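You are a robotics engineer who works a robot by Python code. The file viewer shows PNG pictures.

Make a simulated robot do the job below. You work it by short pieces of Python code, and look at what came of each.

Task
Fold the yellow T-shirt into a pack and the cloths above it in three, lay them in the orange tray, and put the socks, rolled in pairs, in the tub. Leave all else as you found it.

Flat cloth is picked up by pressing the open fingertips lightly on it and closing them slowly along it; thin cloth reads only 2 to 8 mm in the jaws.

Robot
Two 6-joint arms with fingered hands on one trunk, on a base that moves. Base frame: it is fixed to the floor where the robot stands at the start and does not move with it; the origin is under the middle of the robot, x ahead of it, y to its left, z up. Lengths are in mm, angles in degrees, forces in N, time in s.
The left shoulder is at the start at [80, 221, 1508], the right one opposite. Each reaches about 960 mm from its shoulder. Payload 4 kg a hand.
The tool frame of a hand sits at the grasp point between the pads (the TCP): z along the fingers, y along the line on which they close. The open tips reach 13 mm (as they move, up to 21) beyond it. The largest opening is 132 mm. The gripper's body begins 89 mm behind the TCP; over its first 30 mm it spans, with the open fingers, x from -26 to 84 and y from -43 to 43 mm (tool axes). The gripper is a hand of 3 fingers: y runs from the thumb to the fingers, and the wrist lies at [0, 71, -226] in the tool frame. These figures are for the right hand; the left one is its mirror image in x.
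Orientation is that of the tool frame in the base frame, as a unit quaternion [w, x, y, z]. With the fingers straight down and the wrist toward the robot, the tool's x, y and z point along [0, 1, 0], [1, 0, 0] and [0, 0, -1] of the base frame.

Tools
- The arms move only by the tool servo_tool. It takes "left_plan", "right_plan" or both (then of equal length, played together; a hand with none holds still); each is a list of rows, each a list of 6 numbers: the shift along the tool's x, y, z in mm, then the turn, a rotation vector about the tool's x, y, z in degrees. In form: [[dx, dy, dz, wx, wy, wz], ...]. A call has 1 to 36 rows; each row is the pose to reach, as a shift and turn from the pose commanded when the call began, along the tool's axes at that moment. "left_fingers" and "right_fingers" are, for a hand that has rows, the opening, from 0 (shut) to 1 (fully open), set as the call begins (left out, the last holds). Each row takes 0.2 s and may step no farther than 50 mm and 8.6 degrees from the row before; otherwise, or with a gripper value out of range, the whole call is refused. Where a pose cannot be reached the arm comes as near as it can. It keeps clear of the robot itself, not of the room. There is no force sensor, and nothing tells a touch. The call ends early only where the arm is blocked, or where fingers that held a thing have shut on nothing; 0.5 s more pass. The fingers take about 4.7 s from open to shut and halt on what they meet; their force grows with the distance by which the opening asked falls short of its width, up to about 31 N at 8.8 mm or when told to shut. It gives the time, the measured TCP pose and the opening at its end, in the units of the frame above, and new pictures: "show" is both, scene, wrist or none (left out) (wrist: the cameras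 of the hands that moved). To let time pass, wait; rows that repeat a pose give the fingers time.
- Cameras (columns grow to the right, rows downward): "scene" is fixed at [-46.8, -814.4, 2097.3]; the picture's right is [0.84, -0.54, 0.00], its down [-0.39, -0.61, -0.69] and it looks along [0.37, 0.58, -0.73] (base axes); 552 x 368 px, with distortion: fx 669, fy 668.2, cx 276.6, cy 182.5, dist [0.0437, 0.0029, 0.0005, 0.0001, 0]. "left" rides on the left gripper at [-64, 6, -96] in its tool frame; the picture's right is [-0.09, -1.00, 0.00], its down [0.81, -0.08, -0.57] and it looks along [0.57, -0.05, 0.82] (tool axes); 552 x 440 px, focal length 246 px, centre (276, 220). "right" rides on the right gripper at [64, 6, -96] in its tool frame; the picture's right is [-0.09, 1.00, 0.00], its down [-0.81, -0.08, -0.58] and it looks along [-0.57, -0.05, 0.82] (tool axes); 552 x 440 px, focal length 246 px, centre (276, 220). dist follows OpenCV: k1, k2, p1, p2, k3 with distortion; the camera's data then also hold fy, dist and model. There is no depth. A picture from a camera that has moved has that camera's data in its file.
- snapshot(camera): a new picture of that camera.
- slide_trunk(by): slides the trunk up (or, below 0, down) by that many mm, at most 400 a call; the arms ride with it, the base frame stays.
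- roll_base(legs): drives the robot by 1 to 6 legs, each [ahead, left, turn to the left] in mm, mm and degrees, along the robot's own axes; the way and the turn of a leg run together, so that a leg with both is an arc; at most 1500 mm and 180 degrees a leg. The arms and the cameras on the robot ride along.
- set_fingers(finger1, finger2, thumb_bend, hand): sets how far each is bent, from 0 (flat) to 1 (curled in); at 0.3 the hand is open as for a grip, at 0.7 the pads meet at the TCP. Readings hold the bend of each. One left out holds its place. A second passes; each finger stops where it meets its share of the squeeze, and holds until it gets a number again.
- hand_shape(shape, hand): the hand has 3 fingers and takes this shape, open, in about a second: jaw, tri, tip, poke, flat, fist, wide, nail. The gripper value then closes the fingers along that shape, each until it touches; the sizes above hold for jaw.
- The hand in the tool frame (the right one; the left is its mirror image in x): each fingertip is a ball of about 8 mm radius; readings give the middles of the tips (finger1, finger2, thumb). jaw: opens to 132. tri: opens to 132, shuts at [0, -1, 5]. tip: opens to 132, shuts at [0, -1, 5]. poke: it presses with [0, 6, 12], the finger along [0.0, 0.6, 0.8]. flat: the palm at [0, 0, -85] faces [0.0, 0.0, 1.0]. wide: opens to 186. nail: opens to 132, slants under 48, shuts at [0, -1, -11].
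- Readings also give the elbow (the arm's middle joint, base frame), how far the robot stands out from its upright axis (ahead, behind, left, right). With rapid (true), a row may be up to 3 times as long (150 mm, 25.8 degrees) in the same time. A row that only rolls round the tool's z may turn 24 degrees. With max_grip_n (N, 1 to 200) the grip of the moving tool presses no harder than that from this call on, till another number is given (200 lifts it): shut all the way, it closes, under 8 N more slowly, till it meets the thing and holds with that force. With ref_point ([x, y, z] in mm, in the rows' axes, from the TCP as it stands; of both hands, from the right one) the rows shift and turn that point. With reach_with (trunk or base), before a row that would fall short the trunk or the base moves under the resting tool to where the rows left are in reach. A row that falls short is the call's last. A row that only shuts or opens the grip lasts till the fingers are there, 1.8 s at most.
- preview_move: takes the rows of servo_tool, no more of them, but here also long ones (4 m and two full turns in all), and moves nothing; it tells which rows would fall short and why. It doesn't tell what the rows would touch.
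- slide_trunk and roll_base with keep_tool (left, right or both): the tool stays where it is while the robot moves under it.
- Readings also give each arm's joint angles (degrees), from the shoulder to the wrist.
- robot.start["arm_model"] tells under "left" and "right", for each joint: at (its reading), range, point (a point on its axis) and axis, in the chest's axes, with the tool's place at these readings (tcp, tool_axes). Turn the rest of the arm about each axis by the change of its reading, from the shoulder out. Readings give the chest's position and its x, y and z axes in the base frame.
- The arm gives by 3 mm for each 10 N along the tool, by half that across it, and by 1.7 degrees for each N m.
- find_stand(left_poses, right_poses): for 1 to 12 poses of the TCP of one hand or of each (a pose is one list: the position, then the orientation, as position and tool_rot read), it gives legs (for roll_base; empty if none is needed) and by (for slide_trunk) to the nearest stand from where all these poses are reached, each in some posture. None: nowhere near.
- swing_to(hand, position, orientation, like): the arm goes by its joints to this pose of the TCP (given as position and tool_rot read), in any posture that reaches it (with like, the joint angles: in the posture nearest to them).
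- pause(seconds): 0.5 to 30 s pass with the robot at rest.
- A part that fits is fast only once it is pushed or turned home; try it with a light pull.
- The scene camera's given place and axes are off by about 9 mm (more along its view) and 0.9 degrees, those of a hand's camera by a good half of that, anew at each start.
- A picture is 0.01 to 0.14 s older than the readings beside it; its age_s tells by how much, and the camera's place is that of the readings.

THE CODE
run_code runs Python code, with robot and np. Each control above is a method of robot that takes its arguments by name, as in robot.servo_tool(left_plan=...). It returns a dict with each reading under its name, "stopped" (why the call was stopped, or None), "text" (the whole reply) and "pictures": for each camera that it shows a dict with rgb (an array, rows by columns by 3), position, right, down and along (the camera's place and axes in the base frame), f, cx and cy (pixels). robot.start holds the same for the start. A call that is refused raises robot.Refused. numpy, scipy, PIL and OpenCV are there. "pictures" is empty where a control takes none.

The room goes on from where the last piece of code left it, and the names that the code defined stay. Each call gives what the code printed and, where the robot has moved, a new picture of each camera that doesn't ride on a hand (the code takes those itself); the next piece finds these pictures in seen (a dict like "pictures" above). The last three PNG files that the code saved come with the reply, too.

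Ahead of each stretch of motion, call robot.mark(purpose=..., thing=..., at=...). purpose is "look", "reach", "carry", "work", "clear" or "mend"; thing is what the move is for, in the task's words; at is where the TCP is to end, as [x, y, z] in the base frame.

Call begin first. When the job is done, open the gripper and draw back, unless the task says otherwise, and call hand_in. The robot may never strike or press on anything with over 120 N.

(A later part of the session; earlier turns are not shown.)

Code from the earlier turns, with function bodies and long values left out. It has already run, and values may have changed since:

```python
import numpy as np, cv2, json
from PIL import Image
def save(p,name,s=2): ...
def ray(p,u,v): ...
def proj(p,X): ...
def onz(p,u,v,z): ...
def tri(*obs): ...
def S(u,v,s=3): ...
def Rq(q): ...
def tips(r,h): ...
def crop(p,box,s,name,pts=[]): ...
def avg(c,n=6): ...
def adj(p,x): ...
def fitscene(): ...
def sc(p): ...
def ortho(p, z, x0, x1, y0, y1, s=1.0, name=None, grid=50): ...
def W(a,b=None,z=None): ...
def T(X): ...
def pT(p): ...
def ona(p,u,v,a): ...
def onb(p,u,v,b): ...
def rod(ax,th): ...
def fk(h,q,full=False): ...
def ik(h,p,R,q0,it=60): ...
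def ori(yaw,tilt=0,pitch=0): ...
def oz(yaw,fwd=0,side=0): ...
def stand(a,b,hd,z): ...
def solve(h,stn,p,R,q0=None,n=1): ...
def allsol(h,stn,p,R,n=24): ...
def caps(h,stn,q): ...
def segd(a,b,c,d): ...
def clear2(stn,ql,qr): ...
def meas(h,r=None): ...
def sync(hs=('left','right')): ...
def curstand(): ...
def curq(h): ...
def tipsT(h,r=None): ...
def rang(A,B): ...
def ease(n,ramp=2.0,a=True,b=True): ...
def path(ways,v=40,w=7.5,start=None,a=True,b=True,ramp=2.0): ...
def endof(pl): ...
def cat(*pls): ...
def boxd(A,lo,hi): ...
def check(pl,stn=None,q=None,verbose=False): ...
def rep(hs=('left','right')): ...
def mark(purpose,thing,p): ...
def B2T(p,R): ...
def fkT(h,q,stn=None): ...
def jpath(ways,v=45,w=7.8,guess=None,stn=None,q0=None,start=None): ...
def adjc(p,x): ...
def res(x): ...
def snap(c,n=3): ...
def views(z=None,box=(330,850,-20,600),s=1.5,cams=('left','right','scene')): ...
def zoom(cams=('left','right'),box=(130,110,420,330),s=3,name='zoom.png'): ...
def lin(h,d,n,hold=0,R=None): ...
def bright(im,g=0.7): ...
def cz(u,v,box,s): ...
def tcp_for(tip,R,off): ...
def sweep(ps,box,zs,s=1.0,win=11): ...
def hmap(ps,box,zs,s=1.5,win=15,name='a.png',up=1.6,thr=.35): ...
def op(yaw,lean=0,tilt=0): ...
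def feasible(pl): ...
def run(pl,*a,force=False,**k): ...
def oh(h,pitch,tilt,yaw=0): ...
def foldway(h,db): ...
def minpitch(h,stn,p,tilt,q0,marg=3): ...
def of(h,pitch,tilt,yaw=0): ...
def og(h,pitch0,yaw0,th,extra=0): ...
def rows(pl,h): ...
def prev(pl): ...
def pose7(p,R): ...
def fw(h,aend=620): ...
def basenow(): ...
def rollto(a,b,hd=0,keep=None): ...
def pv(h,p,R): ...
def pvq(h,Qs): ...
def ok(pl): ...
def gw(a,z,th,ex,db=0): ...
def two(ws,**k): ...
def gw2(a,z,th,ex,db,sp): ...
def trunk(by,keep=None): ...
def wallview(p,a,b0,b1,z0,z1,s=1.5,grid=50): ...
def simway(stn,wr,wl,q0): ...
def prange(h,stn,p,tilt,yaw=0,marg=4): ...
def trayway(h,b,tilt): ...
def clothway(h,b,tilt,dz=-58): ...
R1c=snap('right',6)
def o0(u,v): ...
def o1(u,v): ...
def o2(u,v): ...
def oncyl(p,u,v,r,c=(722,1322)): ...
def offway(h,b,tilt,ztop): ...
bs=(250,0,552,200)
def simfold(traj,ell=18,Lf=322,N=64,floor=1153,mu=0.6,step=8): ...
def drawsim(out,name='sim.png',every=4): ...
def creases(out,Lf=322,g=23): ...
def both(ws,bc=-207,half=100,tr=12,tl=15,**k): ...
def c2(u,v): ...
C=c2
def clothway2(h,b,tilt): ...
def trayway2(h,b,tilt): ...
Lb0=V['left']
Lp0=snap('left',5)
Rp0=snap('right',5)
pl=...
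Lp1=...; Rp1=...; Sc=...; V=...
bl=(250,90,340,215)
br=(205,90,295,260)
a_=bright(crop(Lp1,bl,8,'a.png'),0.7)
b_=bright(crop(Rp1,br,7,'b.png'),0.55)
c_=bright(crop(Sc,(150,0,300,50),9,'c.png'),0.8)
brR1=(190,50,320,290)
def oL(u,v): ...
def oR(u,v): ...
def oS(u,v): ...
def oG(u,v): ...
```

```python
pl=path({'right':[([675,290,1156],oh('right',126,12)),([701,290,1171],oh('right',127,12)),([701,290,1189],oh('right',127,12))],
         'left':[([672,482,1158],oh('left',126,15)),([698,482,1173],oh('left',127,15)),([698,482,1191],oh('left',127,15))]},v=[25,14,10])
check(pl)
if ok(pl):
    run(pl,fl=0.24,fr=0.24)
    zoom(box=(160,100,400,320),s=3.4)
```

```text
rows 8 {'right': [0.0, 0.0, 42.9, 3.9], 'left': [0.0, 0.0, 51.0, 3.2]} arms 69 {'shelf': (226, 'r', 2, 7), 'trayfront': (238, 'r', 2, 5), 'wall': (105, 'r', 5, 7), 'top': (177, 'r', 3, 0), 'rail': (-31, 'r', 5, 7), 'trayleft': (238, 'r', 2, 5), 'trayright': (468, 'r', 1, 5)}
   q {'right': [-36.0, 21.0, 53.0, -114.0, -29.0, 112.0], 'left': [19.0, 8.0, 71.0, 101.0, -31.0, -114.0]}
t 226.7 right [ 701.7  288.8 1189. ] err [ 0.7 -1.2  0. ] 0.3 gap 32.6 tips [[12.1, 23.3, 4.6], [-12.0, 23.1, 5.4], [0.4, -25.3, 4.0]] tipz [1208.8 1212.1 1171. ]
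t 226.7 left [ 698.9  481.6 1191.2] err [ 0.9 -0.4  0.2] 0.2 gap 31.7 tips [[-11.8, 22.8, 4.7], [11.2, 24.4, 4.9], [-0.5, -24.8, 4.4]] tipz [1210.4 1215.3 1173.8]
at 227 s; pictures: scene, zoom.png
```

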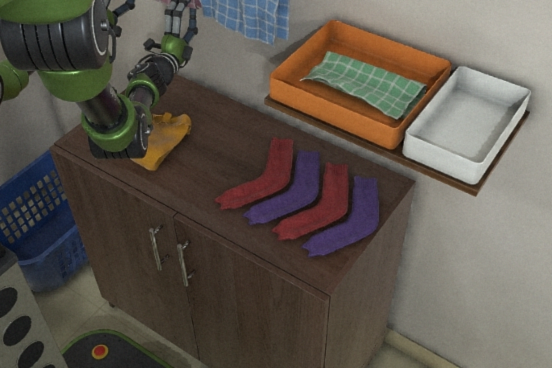

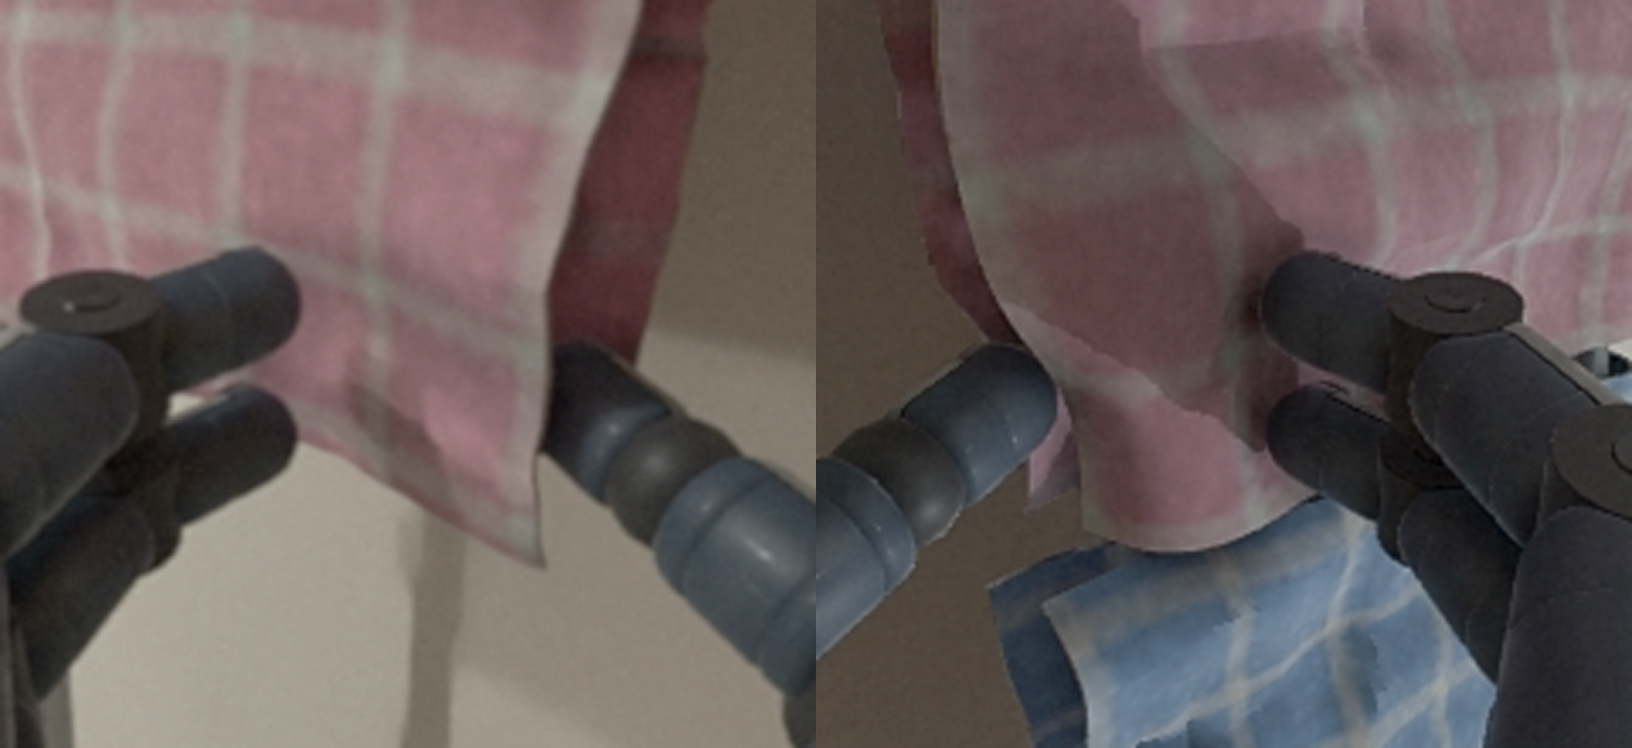

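```python
run({'left':lin('left',[0,0,0],1,0)},fl=0,quiet=True)
mark('carry','pink cloth',[650,482,1214])
run(path({'left':[([650,482,1213],oh('left',123,15))]},v=20))
zoom(box=(160,100,400,320),s=3.4)
```

```text
t 230.6 left [ 651.2  481.2 1213. ] err [ 1.2 -0.8  0. ] 0.2 gap 0.0 tips [[-12.1, 4.0, 5.2], [11.5, 3.9, 6.0], [0.3, -6.3, 4.1]] tipz [1217.4 1221.  1209.9]
at 231 s; pictures: scene, zoom.png
```

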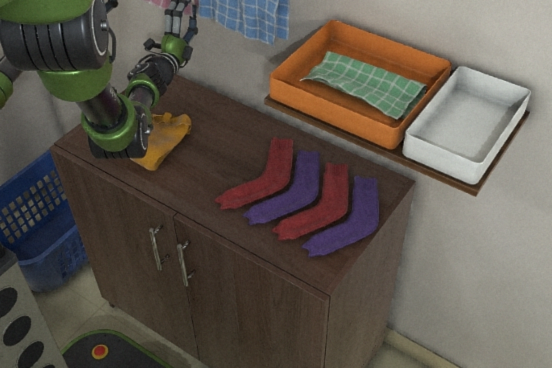

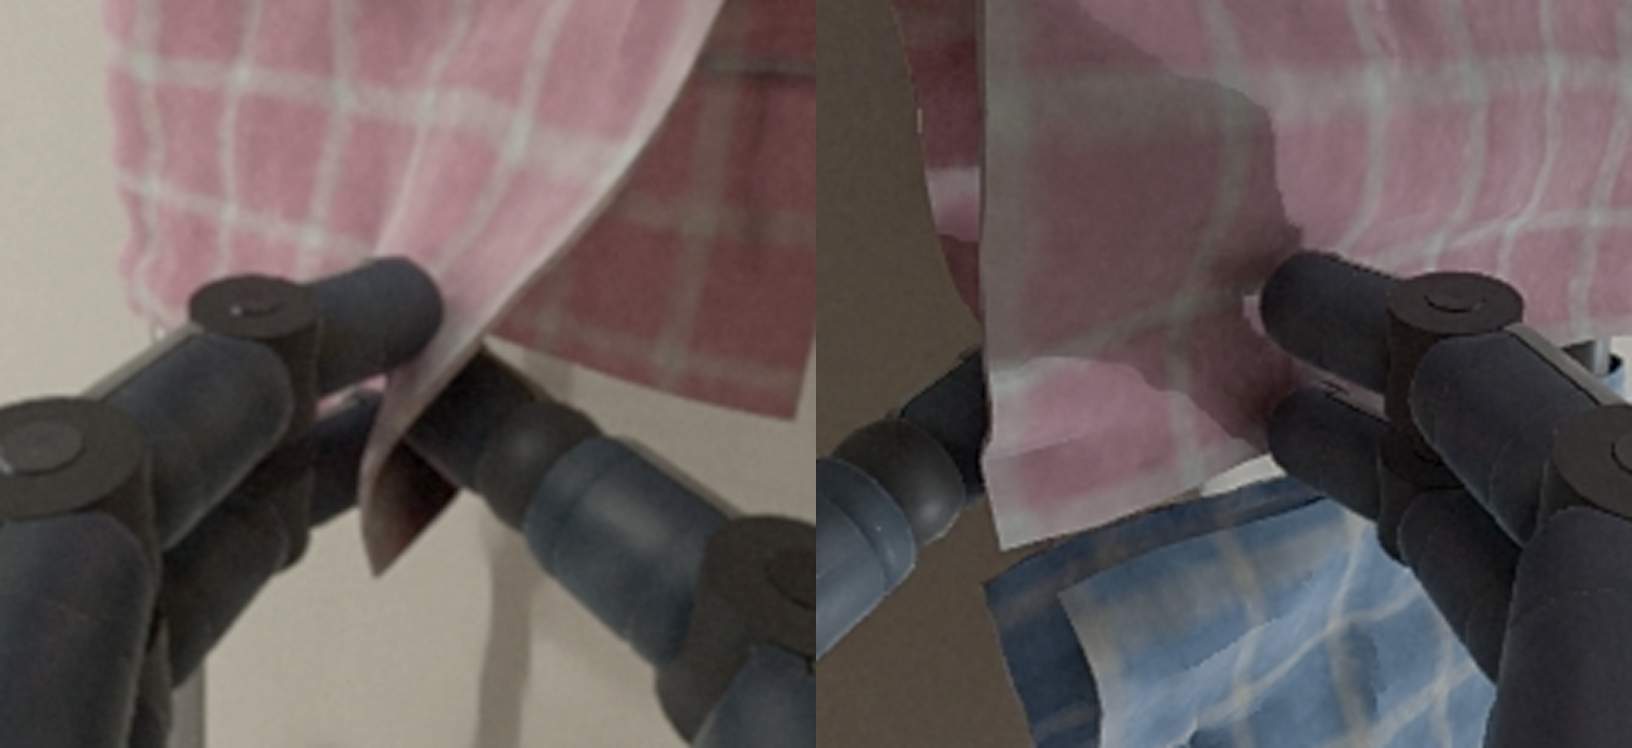

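```python
p=snap('right',5); bz=(160,100,400,320)
for uv in ((1000,550),(990,385),(1190,305),(1195,490),(985,115),(1240,90)):
    print(uv,[ona(p,*cz(uv[0]-816,uv[1],bz,3.4),a).round().tolist() for a in (692,698,704)])
print(tipsT('right').round())
```

```text
(1000, 550) [[692.0, 282.0, 1158.0], [698.0, 279.0, 1160.0], [704.0, 275.0, 1162.0]]
(990, 385) [[692.0, 303.0, 1161.0], [698.0, 301.0, 1163.0], [704.0, 299.0, 1165.0]]
(1190, 305) [[692.0, 306.0, 1189.0], [698.0, 304.0, 1193.0], [704.0, 302.0, 1197.0]]
(1195, 490) [[692.0, 280.0, 1187.0], [698.0, 276.0, 1191.0], [704.0, 272.0, 1194.0]]
(985, 115) [[692.0, 332.0, 1167.0], [698.0, 331.0, 1169.0], [704.0, 331.0, 1171.0]]
(1240, 90) [[692.0, 331.0, 1199.0], [698.0, 331.0, 1204.0], [704.0, 330.0, 1209.0]]
[[ 689.  302. 1209.]
 [ 694.  278. 1212.]
 [ 720.  290. 1171.]]
at 231 s; pictures: none, as the robot has not moved
```

```python
mark('reach','pink cloth',[694,299,1184])
run({'right':lin('right',[-7,9,-5],2,0)},quiet=True,fr=0.0)
run({'right':lin('right',[0,0,0],1,0)},fr=0)
zoom(box=(160,100,400,320),s=3.4)
```

```text
t 232.8 right [ 695.   298.1 1183.9] err [ 1.  -0.9 -0.1] 0.3 gap 0.0 tips [[11.7, 4.5, 5.1], [-11.6, 3.2, 5.7], [0.4, -6.0, 3.4]] tipz [1189.  1191.2 1181. ]
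at 233 s; pictures: scene, zoom.png
```

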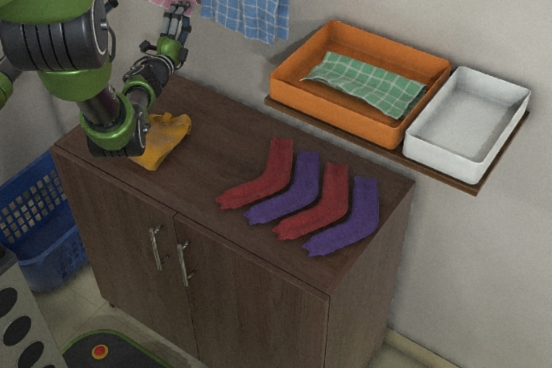

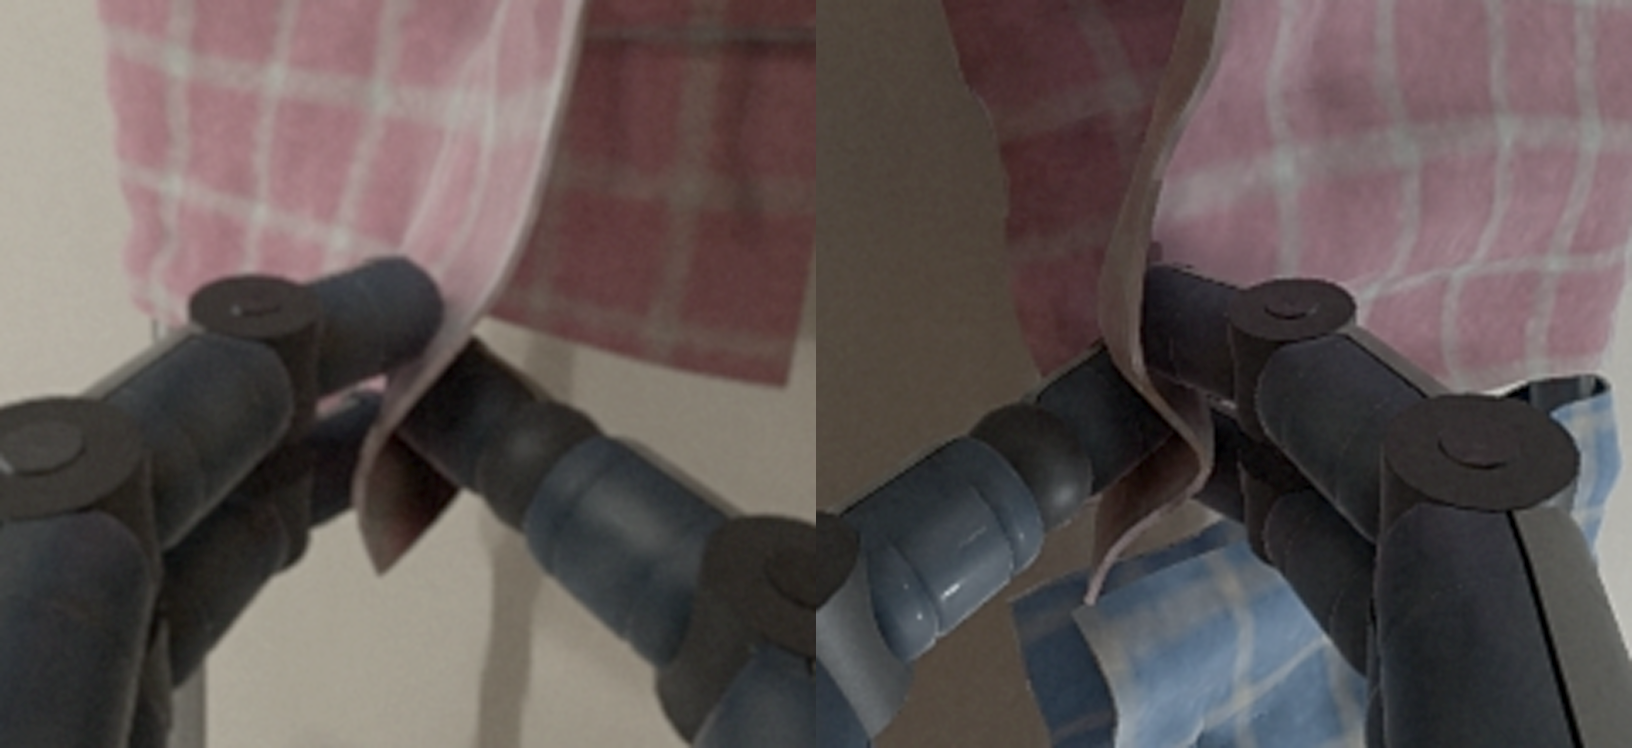

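```python
pl=path({'right':offway('right',289,12,1645),'left':offway('left',485,15,1645)},v=32)
check(pl)
if ok(pl):
    mark('carry','pink cloth',[612,289,1645])
    run(pl)
    V=views(cams=('left','right'))
```

```text
rows 18 {'right': [0.0, 0.0, 21.9, 16.9], 'left': [0.0, 0.0, 7.2, 10.1]} arms 73 {'shelf': (239, 'r', 2, 0), 'trayfront': (252, 'r', 2, 0), 'wall': (124, 'r', 5, 0), 'top': (226, 'r', 3, 0), 'rail': (-12, 'r', 5, 0), 'trayleft': (252, 'r', 2, 0), 'trayright': (475, 'r', 1, 0)}
   q {'right': [-44.0, 38.0, 124.0, -33.0, -92.0, 6.0], 'left': [25.0, 33.0, 138.0, 36.0, -101.0, -11.0]}
t 238.3 right [ 610.8  290.1 1644.2] err [-1.2  1.1 -0.8] 0.7 gap 0.0 tips [[12.4, 3.1, 4.4], [-12.1, 4.3, 6.7], [-0.6, -4.1, 2.8]] tipz [1647.7 1651.7 1641.5]
t 238.3 left [ 611.9  483.1 1644.8] err [-0.1 -1.9 -0.2] 0.2 gap 0.0 tips [[-11.9, 3.9, 5.2], [11.5, 3.9, 6.0], [-0.4, -4.5, 4.4]] tipz [1649.1 1651.8 1642.3]
at 239 s; pictures: scene, hands.png
```

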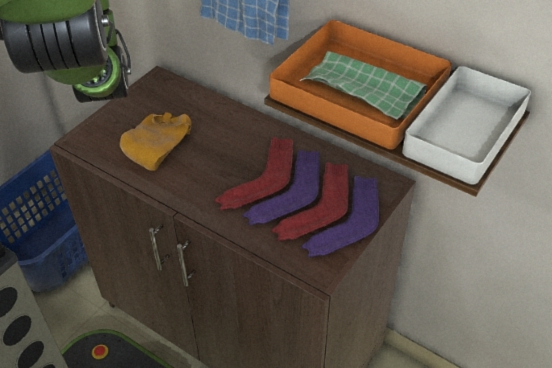

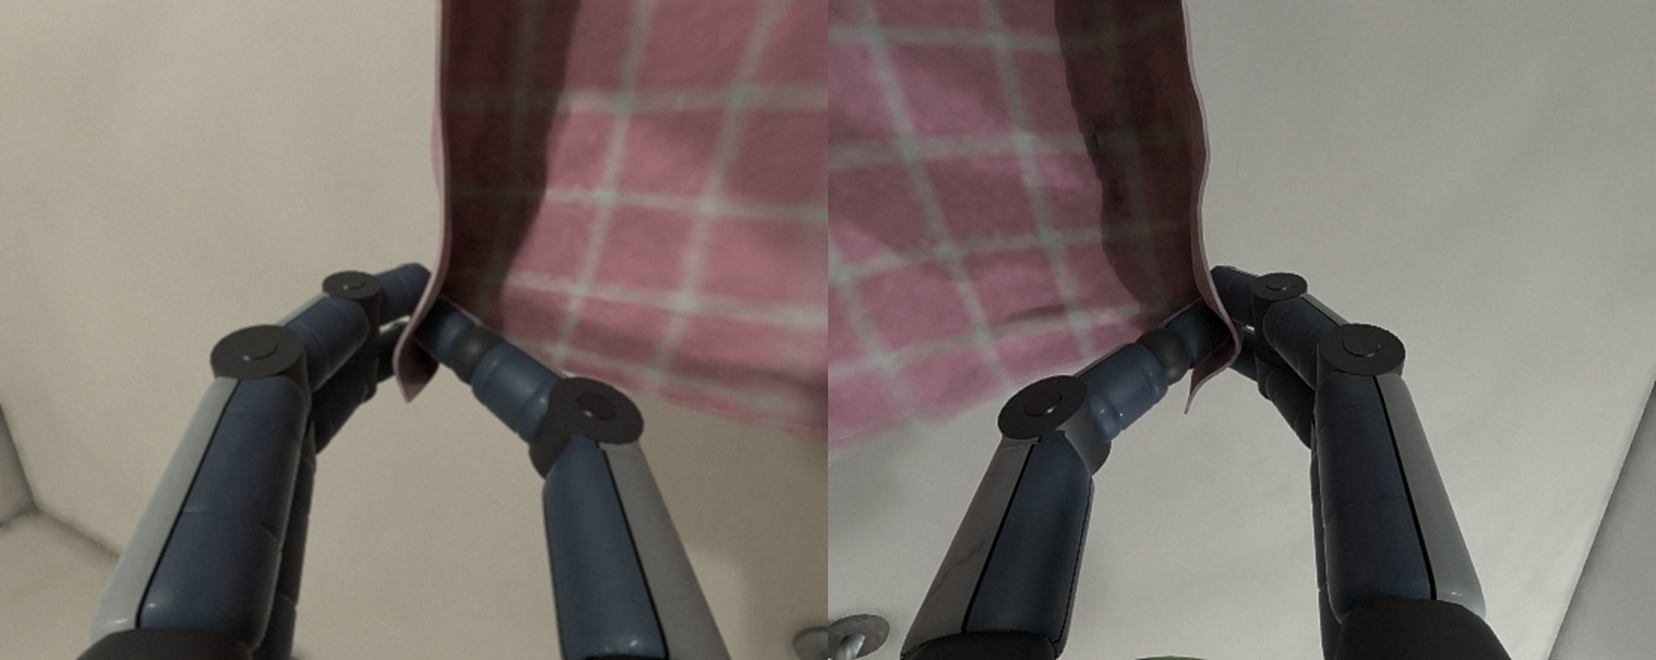

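```python
mark('carry','pink cloth',[745,-299,1490])
rollto(8,-70,0)
def hw(h,bs_,tilt): return [([a,b,z],oh(h,p,tilt)) for (a,z,p),b in zip(((622,1630,112),(675,1595,103),(738,1545,92),(745,1490,86)),bs_)]
bcs=np.array([20,-150,-203,-203])
pl=path({'right':hw('right',bcs-96,12),'left':hw('left',bcs+96,15)},v=[36,36,30,22])
check(pl)
if ok(pl):
    run(pl); robot.pause(seconds=0.5) if False else None
    Sc=snap('scene',6); Image.fromarray(bright(crop(Sc,bs,4,'a.png'),0.8)).save('a.png')
```

```text
base (array([ 11.6, -66.6]), np.float64(0.7765886921635676)) None
rows 16 {'right': [0.0, 0.0, 8.7, 6.6], 'left': [0.0, 0.0, 4.8, 6.6]} arms 70 {'shelf': (188, 'r', 1, 15), 'trayfront': (150, 'r', 1, 15), 'wall': (64, 'l', 5, 14), 'top': (400, 'l', 1, 4), 'rail': (147, 'l', 4, 15), 'trayleft': (170, 'l', 1, 15), 'trayright': (152, 'r', 1, 15)}
   q {'right': [8.0, 34.0, 117.0, 15.0, -106.0, -9.0], 'left': [-25.0, 39.0, 107.0, -7.0, -100.0, 6.0]}
t 245.9 right [ 743.3 -302.9 1490. ] err [-1.7 -3.9  0. ] 0.3 gap 0.0 tips [[12.4, 3.1, 4.4], [-12.1, 4.3, 6.7], [0.2, -3.0, 2.7]] tipz [1493.  1493.7 1486.8]
t 245.9 left [ 744.2 -112.4 1490.5] err [-0.8 -5.4  0.5] 0.2 gap 0.0 tips [[-11.9, 3.9, 5.2], [11.5, 3.9, 6.0], [-0.4, -4.5, 4.4]] tipz [1494.2 1493.8 1485.7]
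at 247 s; pictures: scene, a.png
```

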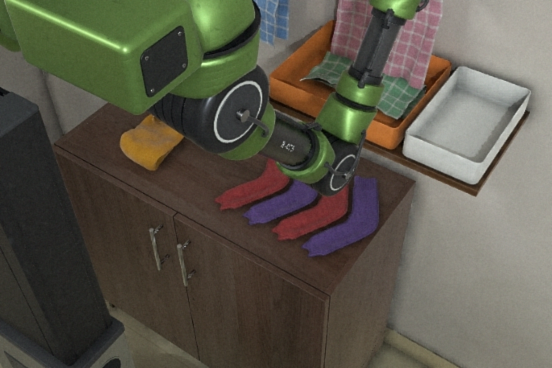

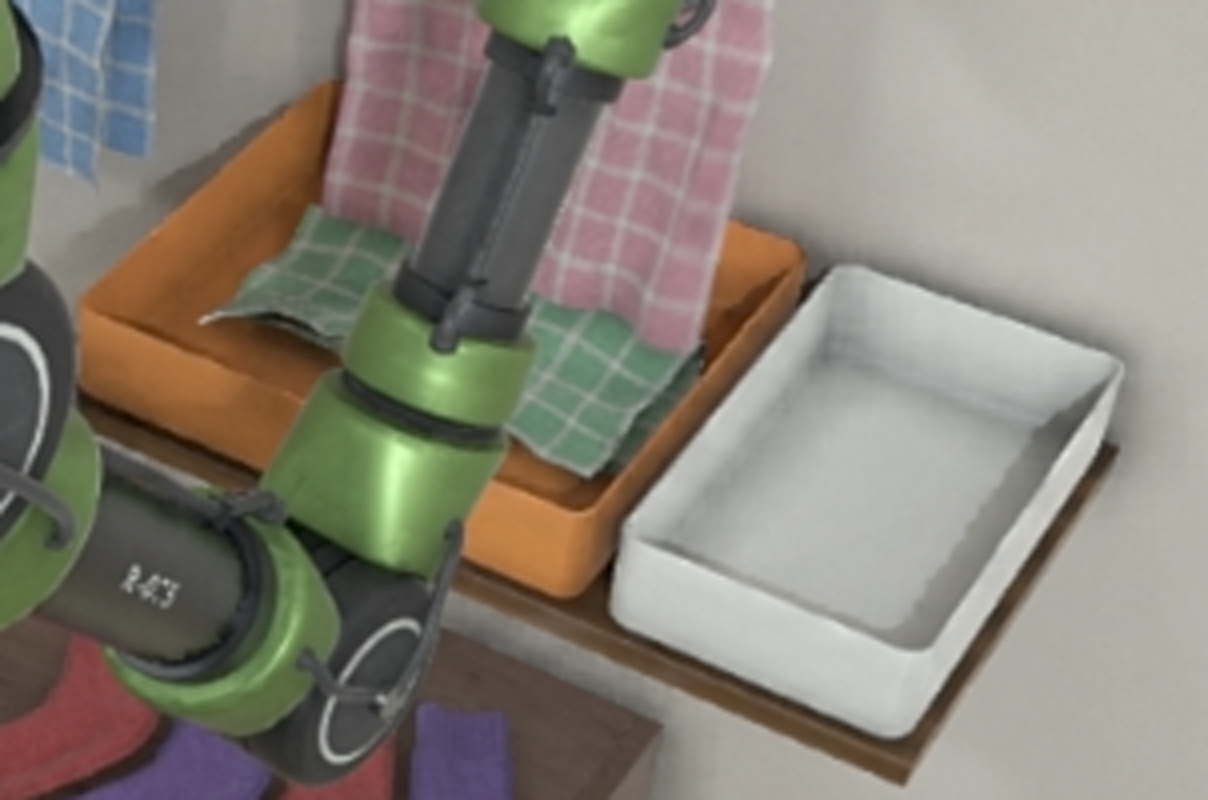

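```python
for uv in ((697,350),(645,345),(610,312),(540,297),(400,238),(325,208)):
    print([onz(Sc,*cz(*uv,bs,4),z).round().tolist() for z in (1165,1172,1180)])
Image.fromarray(bright(crop(Sc,(318,20,440,125),9,'a.png'),0.8)).save('a.png'); V=views(cams=('left','right'))
```

```text
[[763.0, -328.0, 1165.0], [754.0, -331.0, 1172.0], [745.0, -335.0, 1180.0]]
[[751.0, -303.0, 1165.0], [743.0, -306.0, 1172.0], [733.0, -310.0, 1180.0]]
[[767.0, -273.0, 1165.0], [758.0, -277.0, 1172.0], [748.0, -281.0, 1180.0]]
[[757.0, -235.0, 1165.0], [749.0, -238.0, 1172.0], [739.0, -242.0, 1180.0]]
[[761.0, -142.0, 1165.0], [753.0, -146.0, 1172.0], [743.0, -151.0, 1180.0]]
[[762.0, -91.0, 1165.0], [754.0, -95.0, 1172.0], [744.0, -101.0, 1180.0]]
at 247 s; pictures: a.png, hands.png
```

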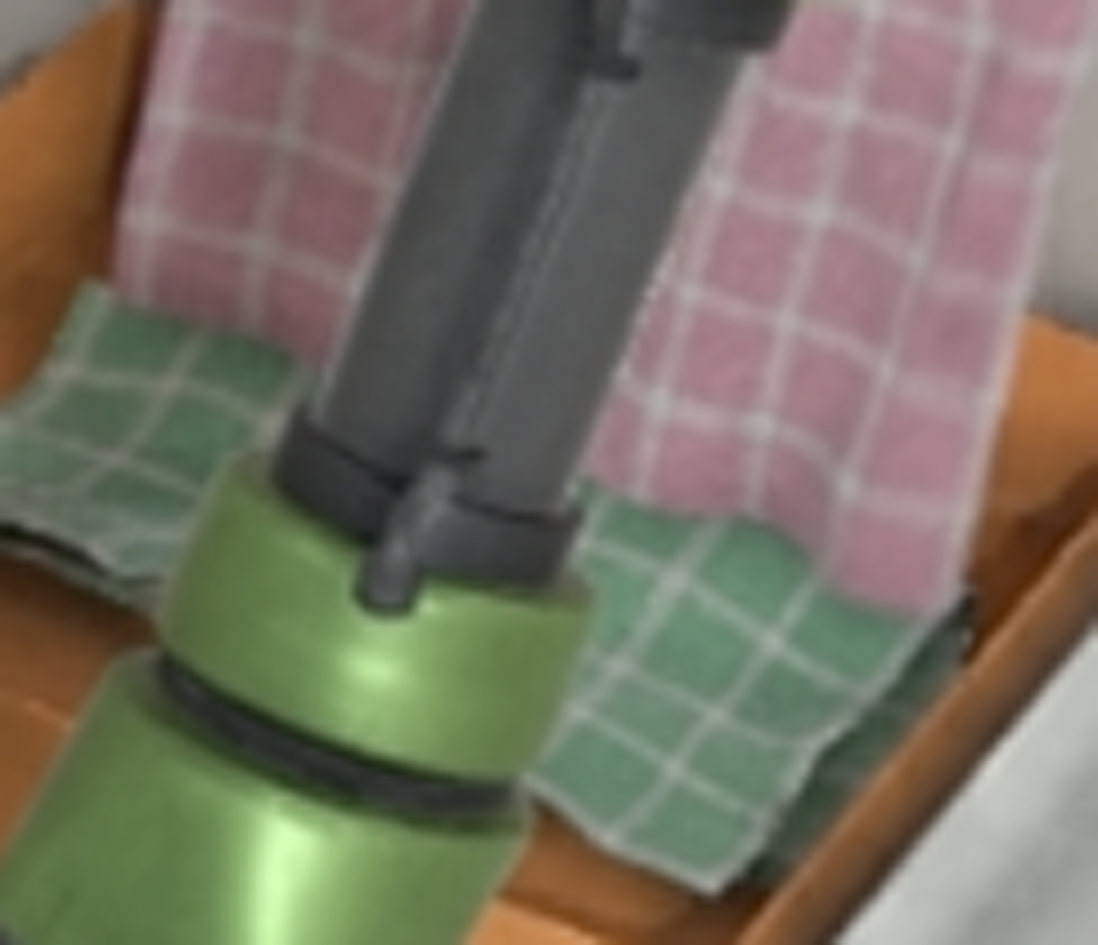

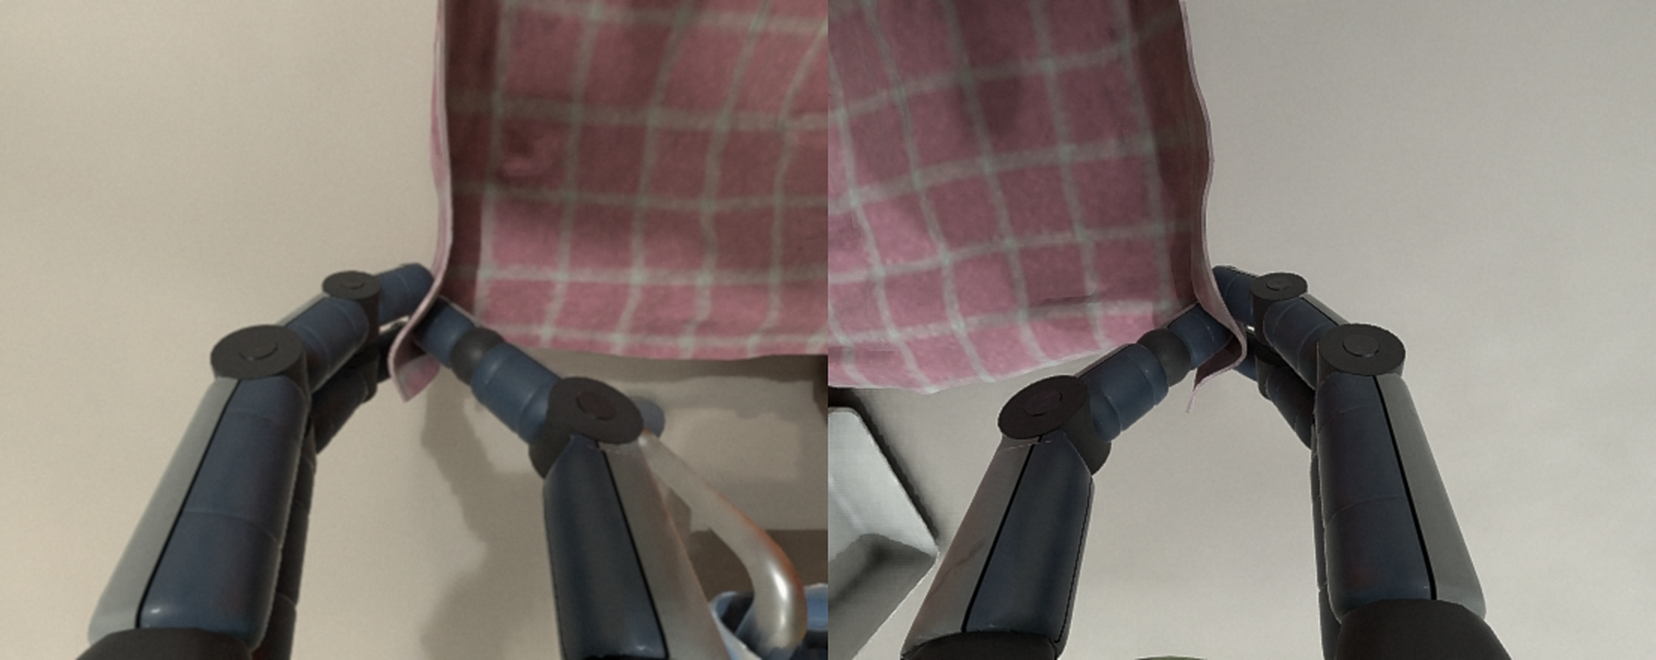

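```python
mark('work','pink cloth',[750,-296,1285])
pl=both([(728,1470,85),(630,1373,78),(750,1284,63)],bc=-200,half=96,v=22)
check(pl)
if ok(pl):
    run(pl)
    Sc=snap('scene',6); Image.fromarray(bright(crop(Sc,(280,0,440,140),7,'a.png'),0.8)).save('a.png'); V=views(cams=('left','right'))
```

```text
rows 16 {'right': [0.0, 0.0, 5.5, 6.9], 'left': [0.0, 0.0, 10.9, 7.0]} arms 70 {'shelf': (105, 'l', 5, 15), 'trayfront': (95, 'l', 4, 13), 'wall': (57, 'r', 5, 15), 'top': (372, 'r', 1, 11), 'rail': (48, 'l', 4, 15), 'trayleft': (55, 'l', 5, 15), 'trayright': (63, 'r', 5, 15)}
   q {'right': [6.0, 27.0, 101.0, 12.0, -106.0, -10.0], 'left': [-22.0, 32.0, 92.0, 3.0, -99.0, 11.0]}
t 251.2 right [ 748.2 -299.  1284. ] err [-1.8 -3.   0. ] 0.6 gap 0.0 tips [[12.4, 3.1, 4.4], [-12.1, 4.3, 6.7], [-0.5, -3.7, 2.5]] tipz [1286.1 1283.7 1279.6]
t 251.2 left [ 748.9 -108.4 1284.6] err [-1.1 -4.4  0.6] 0.2 gap 0.0 tips [[-11.9, 3.9, 5.2], [11.5, 3.9, 6.0], [-0.4, -4.5, 4.4]] tipz [1287.2 1284.1 1278.7]
at 251 s; pictures: scene, a.png, hands.png
```

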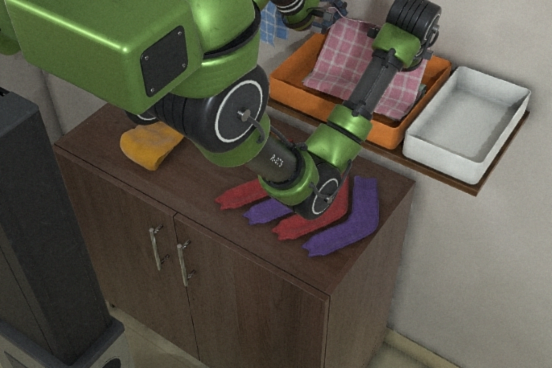

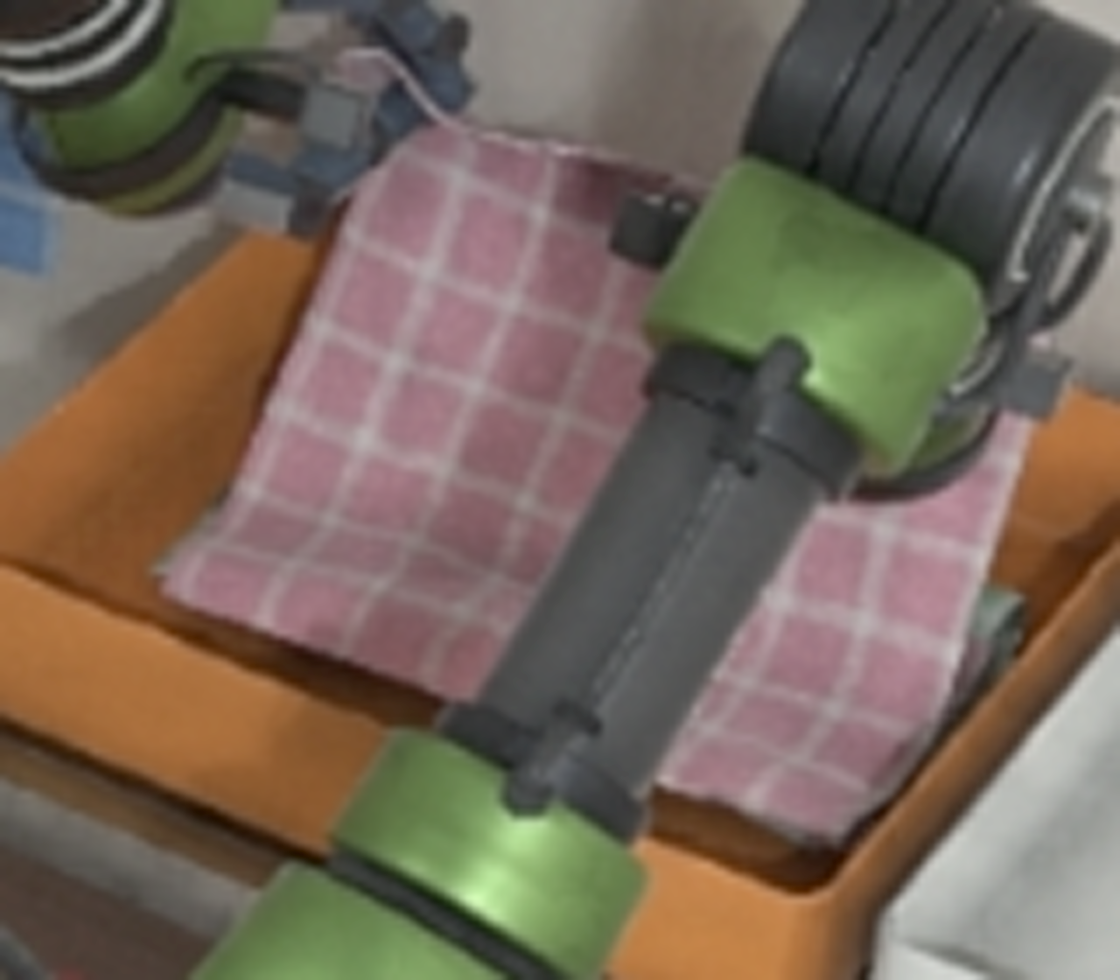

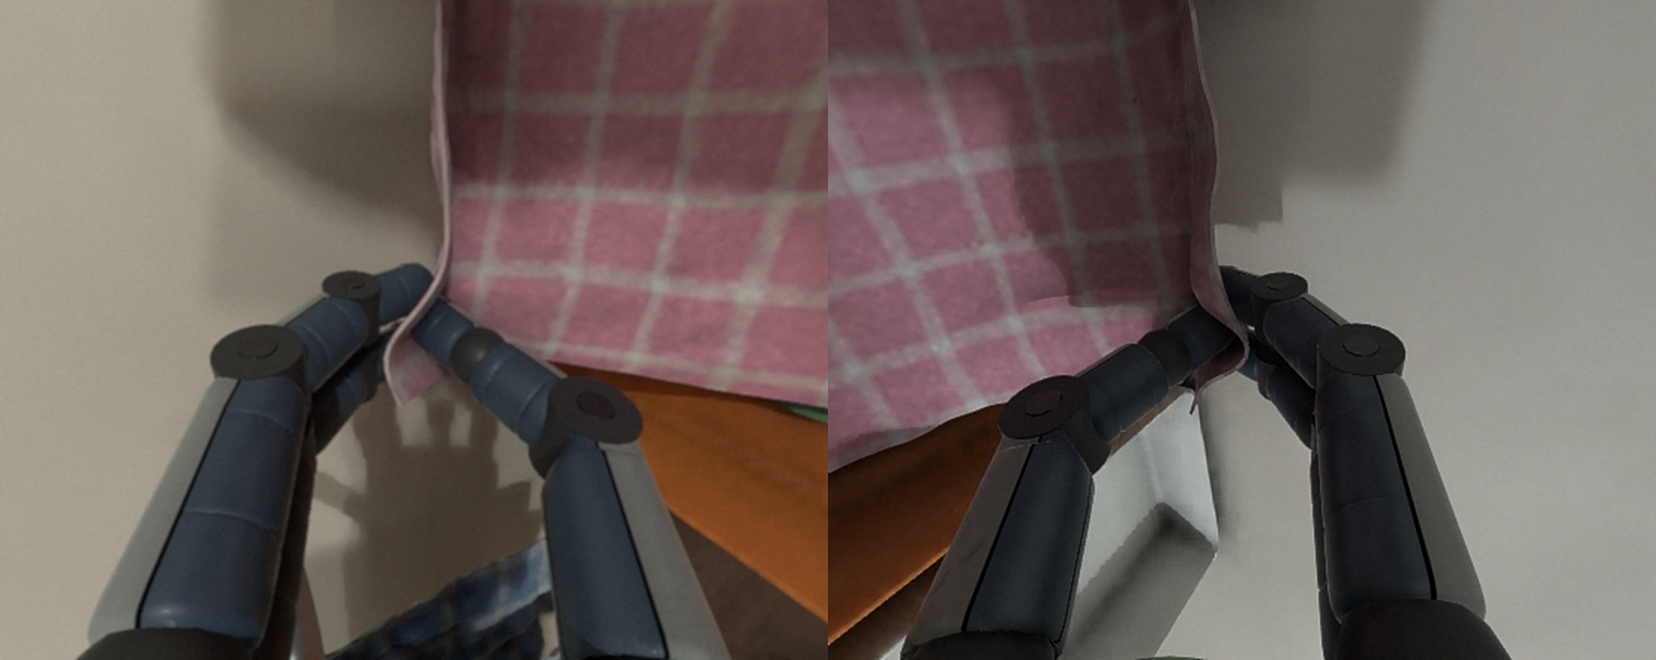

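```python
b5=(280,0,440,140)
for uv in ((168,598),(300,640),(445,698),(660,782),(838,840)):
    print([onz(Sc,*cz(*uv,b5,7),z).round().tolist() for z in (1163,1170,1177)])
```

```text
[[626.0, -103.0, 1163.0], [618.0, -108.0, 1170.0], [611.0, -113.0, 1177.0]]
[[631.0, -149.0, 1163.0], [623.0, -154.0, 1170.0], [616.0, -158.0, 1177.0]]
[[632.0, -201.0, 1163.0], [624.0, -205.0, 1170.0], [617.0, -209.0, 1177.0]]
[[634.0, -276.0, 1163.0], [626.0, -279.0, 1170.0], [619.0, -282.0, 1177.0]]
[[640.0, -332.0, 1163.0], [632.0, -335.0, 1170.0], [625.0, -338.0, 1177.0]]
at 251 s; pictures: none, as the robot has not moved
```

```python
pl=both([(738,1253,58),(700,1224,54),(656,1209,51)],bc=-200,half=96,v=20)
check(pl)
if ok(pl):
    run(pl)
    Sc=snap('scene',6); Image.fromarray(bright(crop(Sc,b5,7,'a.png'),0.8)).save('a.png'); V=views(cams=('left','right'))
```

```text
rows 8 {'right': [3.8, 0.9, 0.0, 2.4], 'left': [0.0, 0.0, 6.7, 2.4]} arms 70 {'shelf': (33, 'l', 5, 7), 'trayfront': (21, 'l', 5, 7), 'wall': (59, 'l', 5, 0), 'top': (372, 'r', 1, 7), 'rail': (48, 'l', 4, 0), 'trayleft': (4, 'l', 5, 7), 'trayright': (21, 'r', 5, 6)}
   q {'right': [7.0, 16.0, 110.0, 11.0, -115.0, -10.0], 'left': [-24.0, 22.0, 101.0, 7.0, -108.0, 16.0]}
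Traceback (most recent call last):
  File "code131", line 5, in <module>
    run(pl)
    ~~~^^^^
  File "code44", line 15, in run
    if bad and not force: raise RuntimeError('unreachable %s'%bad)
                          ^^^^^^^^^^^^^^^^^^^^^^^^^^^^^^^^^^^^^^^^
RuntimeError: unreachable [('right', 7, 4, 1)]
at 251 s; pictures: scene
```

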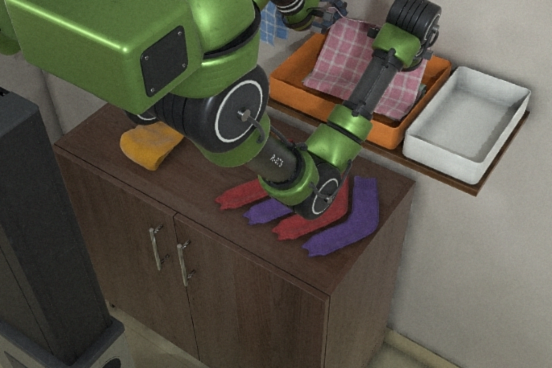

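```python
pl=both([(738,1253,59),(700,1225,56),(656,1211,55)],bc=-200,half=96,v=20)
check(pl)
if ok(pl):
    run(pl)
    Sc=snap('scene',6); Image.fromarray(bright(crop(Sc,b5,7,'a.png'),0.8)).save('a.png'); V=views(cams=('left','right'))
```

```text
rows 8 {'right': [0.0, 0.0, 3.4, 2.7], 'left': [0.0, 0.0, 10.4, 2.8]} arms 70 {'shelf': (34, 'r', 5, 7), 'trayfront': (17, 'r', 5, 7), 'wall': (59, 'l', 5, 0), 'top': (371, 'r', 1, 7), 'rail': (48, 'l', 4, 0), 'trayleft': (4, 'l', 5, 7), 'trayright': (21, 'r', 5, 7)}
   q {'right': [7.0, 14.0, 112.0, 12.0, -112.0, -10.0], 'left': [-25.0, 20.0, 103.0, 5.0, -105.0, 15.0]}
t 253.4 right [ 655.3 -298.5 1211.3] err [-0.7 -2.5  0.3] 0.5 gap 0.0 tips [[12.4, 3.1, 4.4], [-12.1, 4.3, 6.7], [-0.3, -2.5, 1.6]] tipz [1212.9 1209.6 1208.3]
t 253.4 left [ 656.  -107.9 1211.5] err [-0.  -3.9  0.5] 0.4 gap 0.0 tips [[-11.9, 3.9, 5.2], [11.5, 3.9, 6.0], [-0.4, -4.5, 4.4]] tipz [1213.6 1209.7 1205.4]
at 253 s; pictures: scene, a.png, hands.png
```

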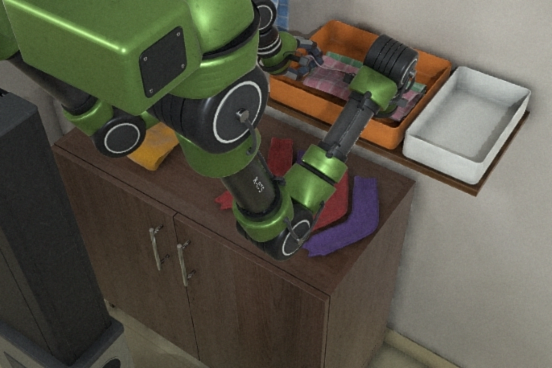

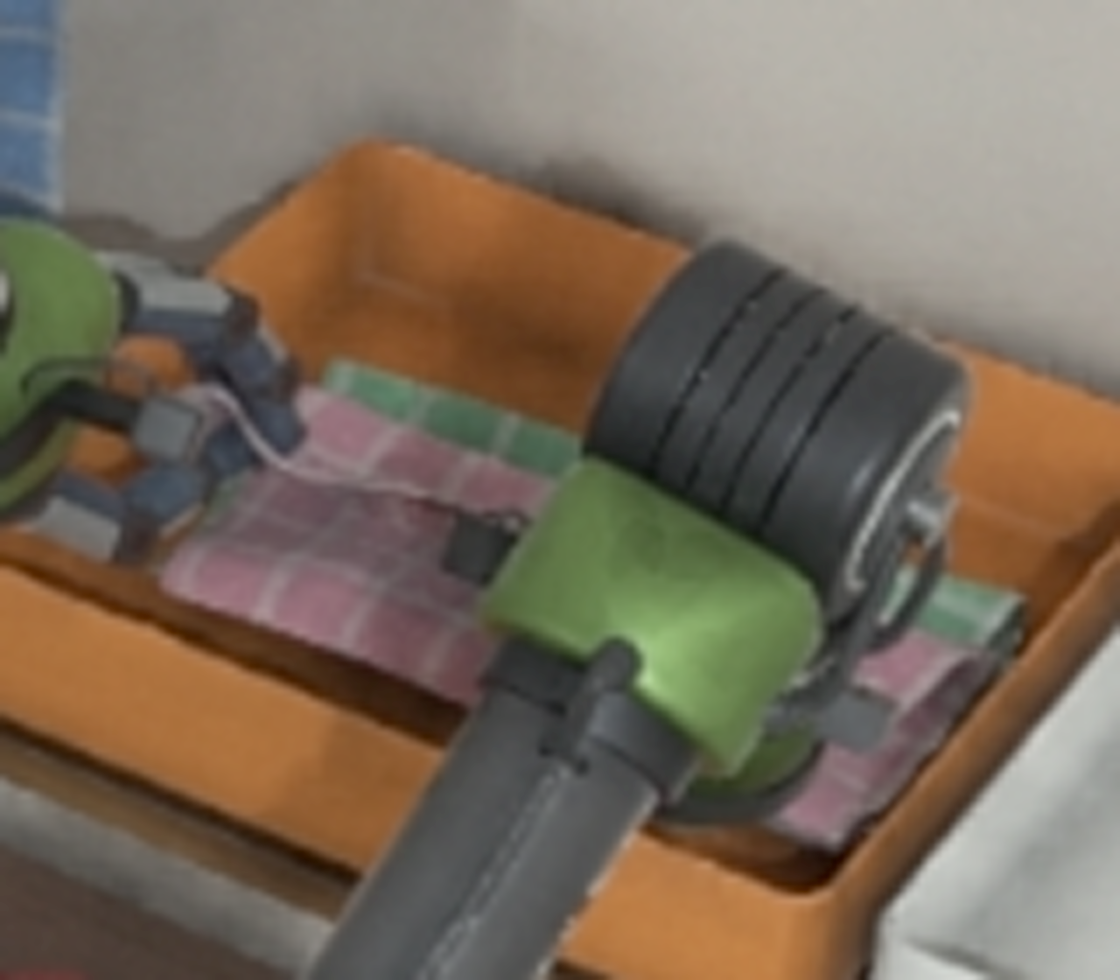

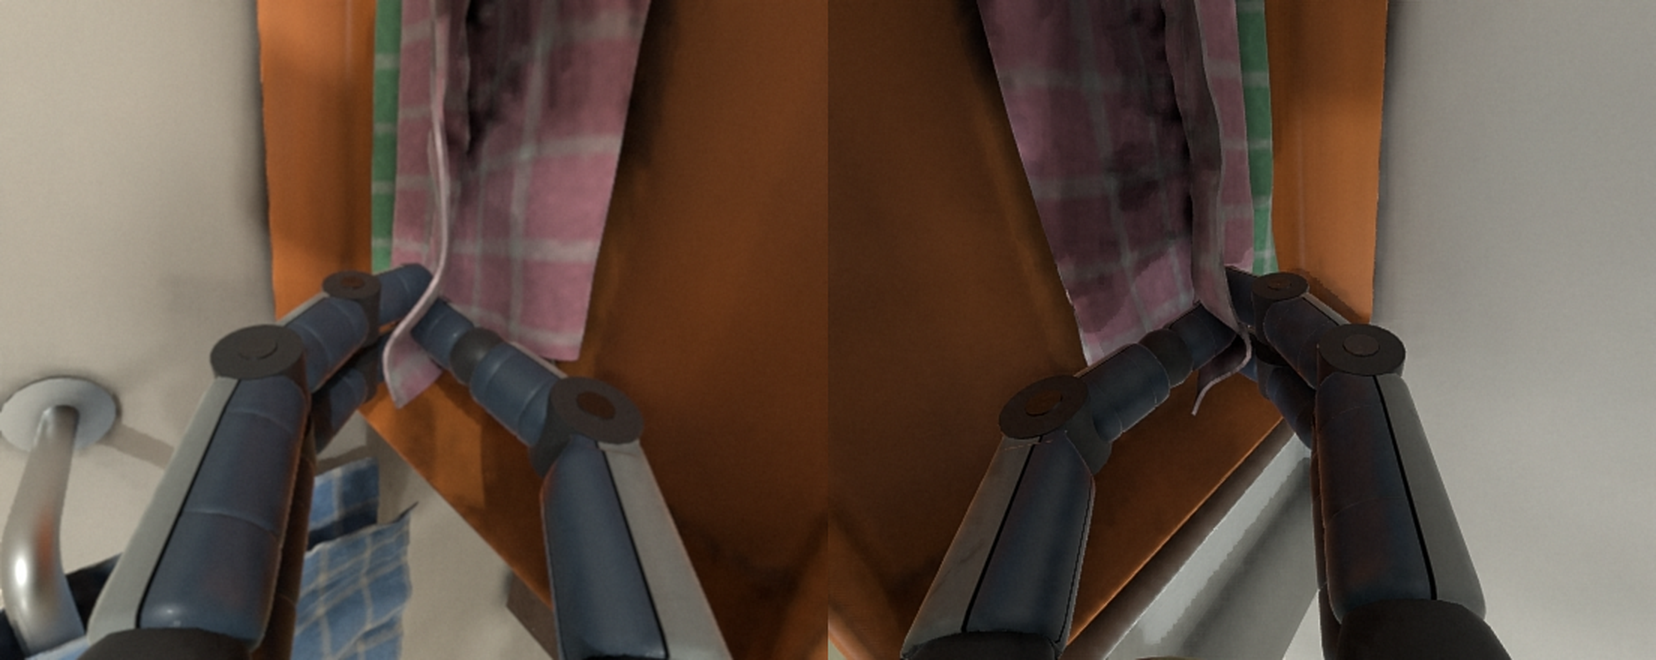

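```python
mark('clear','pink cloth',[625,-296,1245])
run({h:lin(h,[0,0,0],1,0) for h in ('left','right')},fl=0.24,fr=0.24)
pl=both([(640,1223,57),(622,1246,61)],bc=-200,half=96,v=12)
check(pl)
if ok(pl):
    run(pl)
    Sc=snap('scene',6); Image.fromarray(bright(crop(Sc,b5,7,'a.png'),0.8)).save('a.png'); V=views(cams=('left','right'))
```

```text
t 255.4 left [ 655.6 -106.1 1210.2] err [-0.4 -2.1 -0.8] 0.4 gap 31.7 tips [[-12.3, 24.1, 4.2], [11.8, 23.1, 5.0], [-0.1, -25.1, 4.5]] tipz [1229.5 1224.7 1187.1]
t 255.4 right [ 655.7 -298.5 1211.1] err [-0.3 -2.5  0.1] 0.1 gap 33.3 tips [[11.6, 23.8, 5.1], [-11.5, 23.3, 5.2], [0.0, -24.4, 3.8]] tipz [1229.2 1225.9 1189. ]
rows 6 {'right': [0.0, 0.0, 3.0, 2.5], 'left': [0.0, 0.0, 9.7, 2.4]} arms 70 {'shelf': (36, 'r', 5, 0), 'trayfront': (16, 'l', 5, 1), 'wall': (154, 'l', 5, 0), 'top': (371, 'r', 1, 0), 'rail': (85, 'l', 5, 0), 'trayleft': (5, 'l', 5, 0), 'trayright': (22, 'r', 5, 0)}
   q {'right': [8.0, 8.0, 123.0, 13.0, -112.0, -11.0], 'left': [-28.0, 15.0, 113.0, 1.0, -105.0, 16.0]}
t 257.1 right [ 621.8 -298.4 1245.6] err [-0.2 -2.4 -0.4] 0.3 gap 33.3 tips [[11.6, 23.8, 5.1], [-11.5, 23.3, 5.2], [0.0, -24.4, 3.8]] tipz [1265.2 1262.3 1222.5]
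t 257.1 left [ 621.5 -105.9 1245. ] err [-0.5 -1.9 -1. ] 0.3 gap 31.4 tips [[-12.3, 24.1, 4.2], [11.8, 23.1, 5.0], [-0.1, -25.1, 4.5]] tipz [1265.6 1261.4 1220.9]
at 257 s; pictures: scene, a.png, hands.png
```

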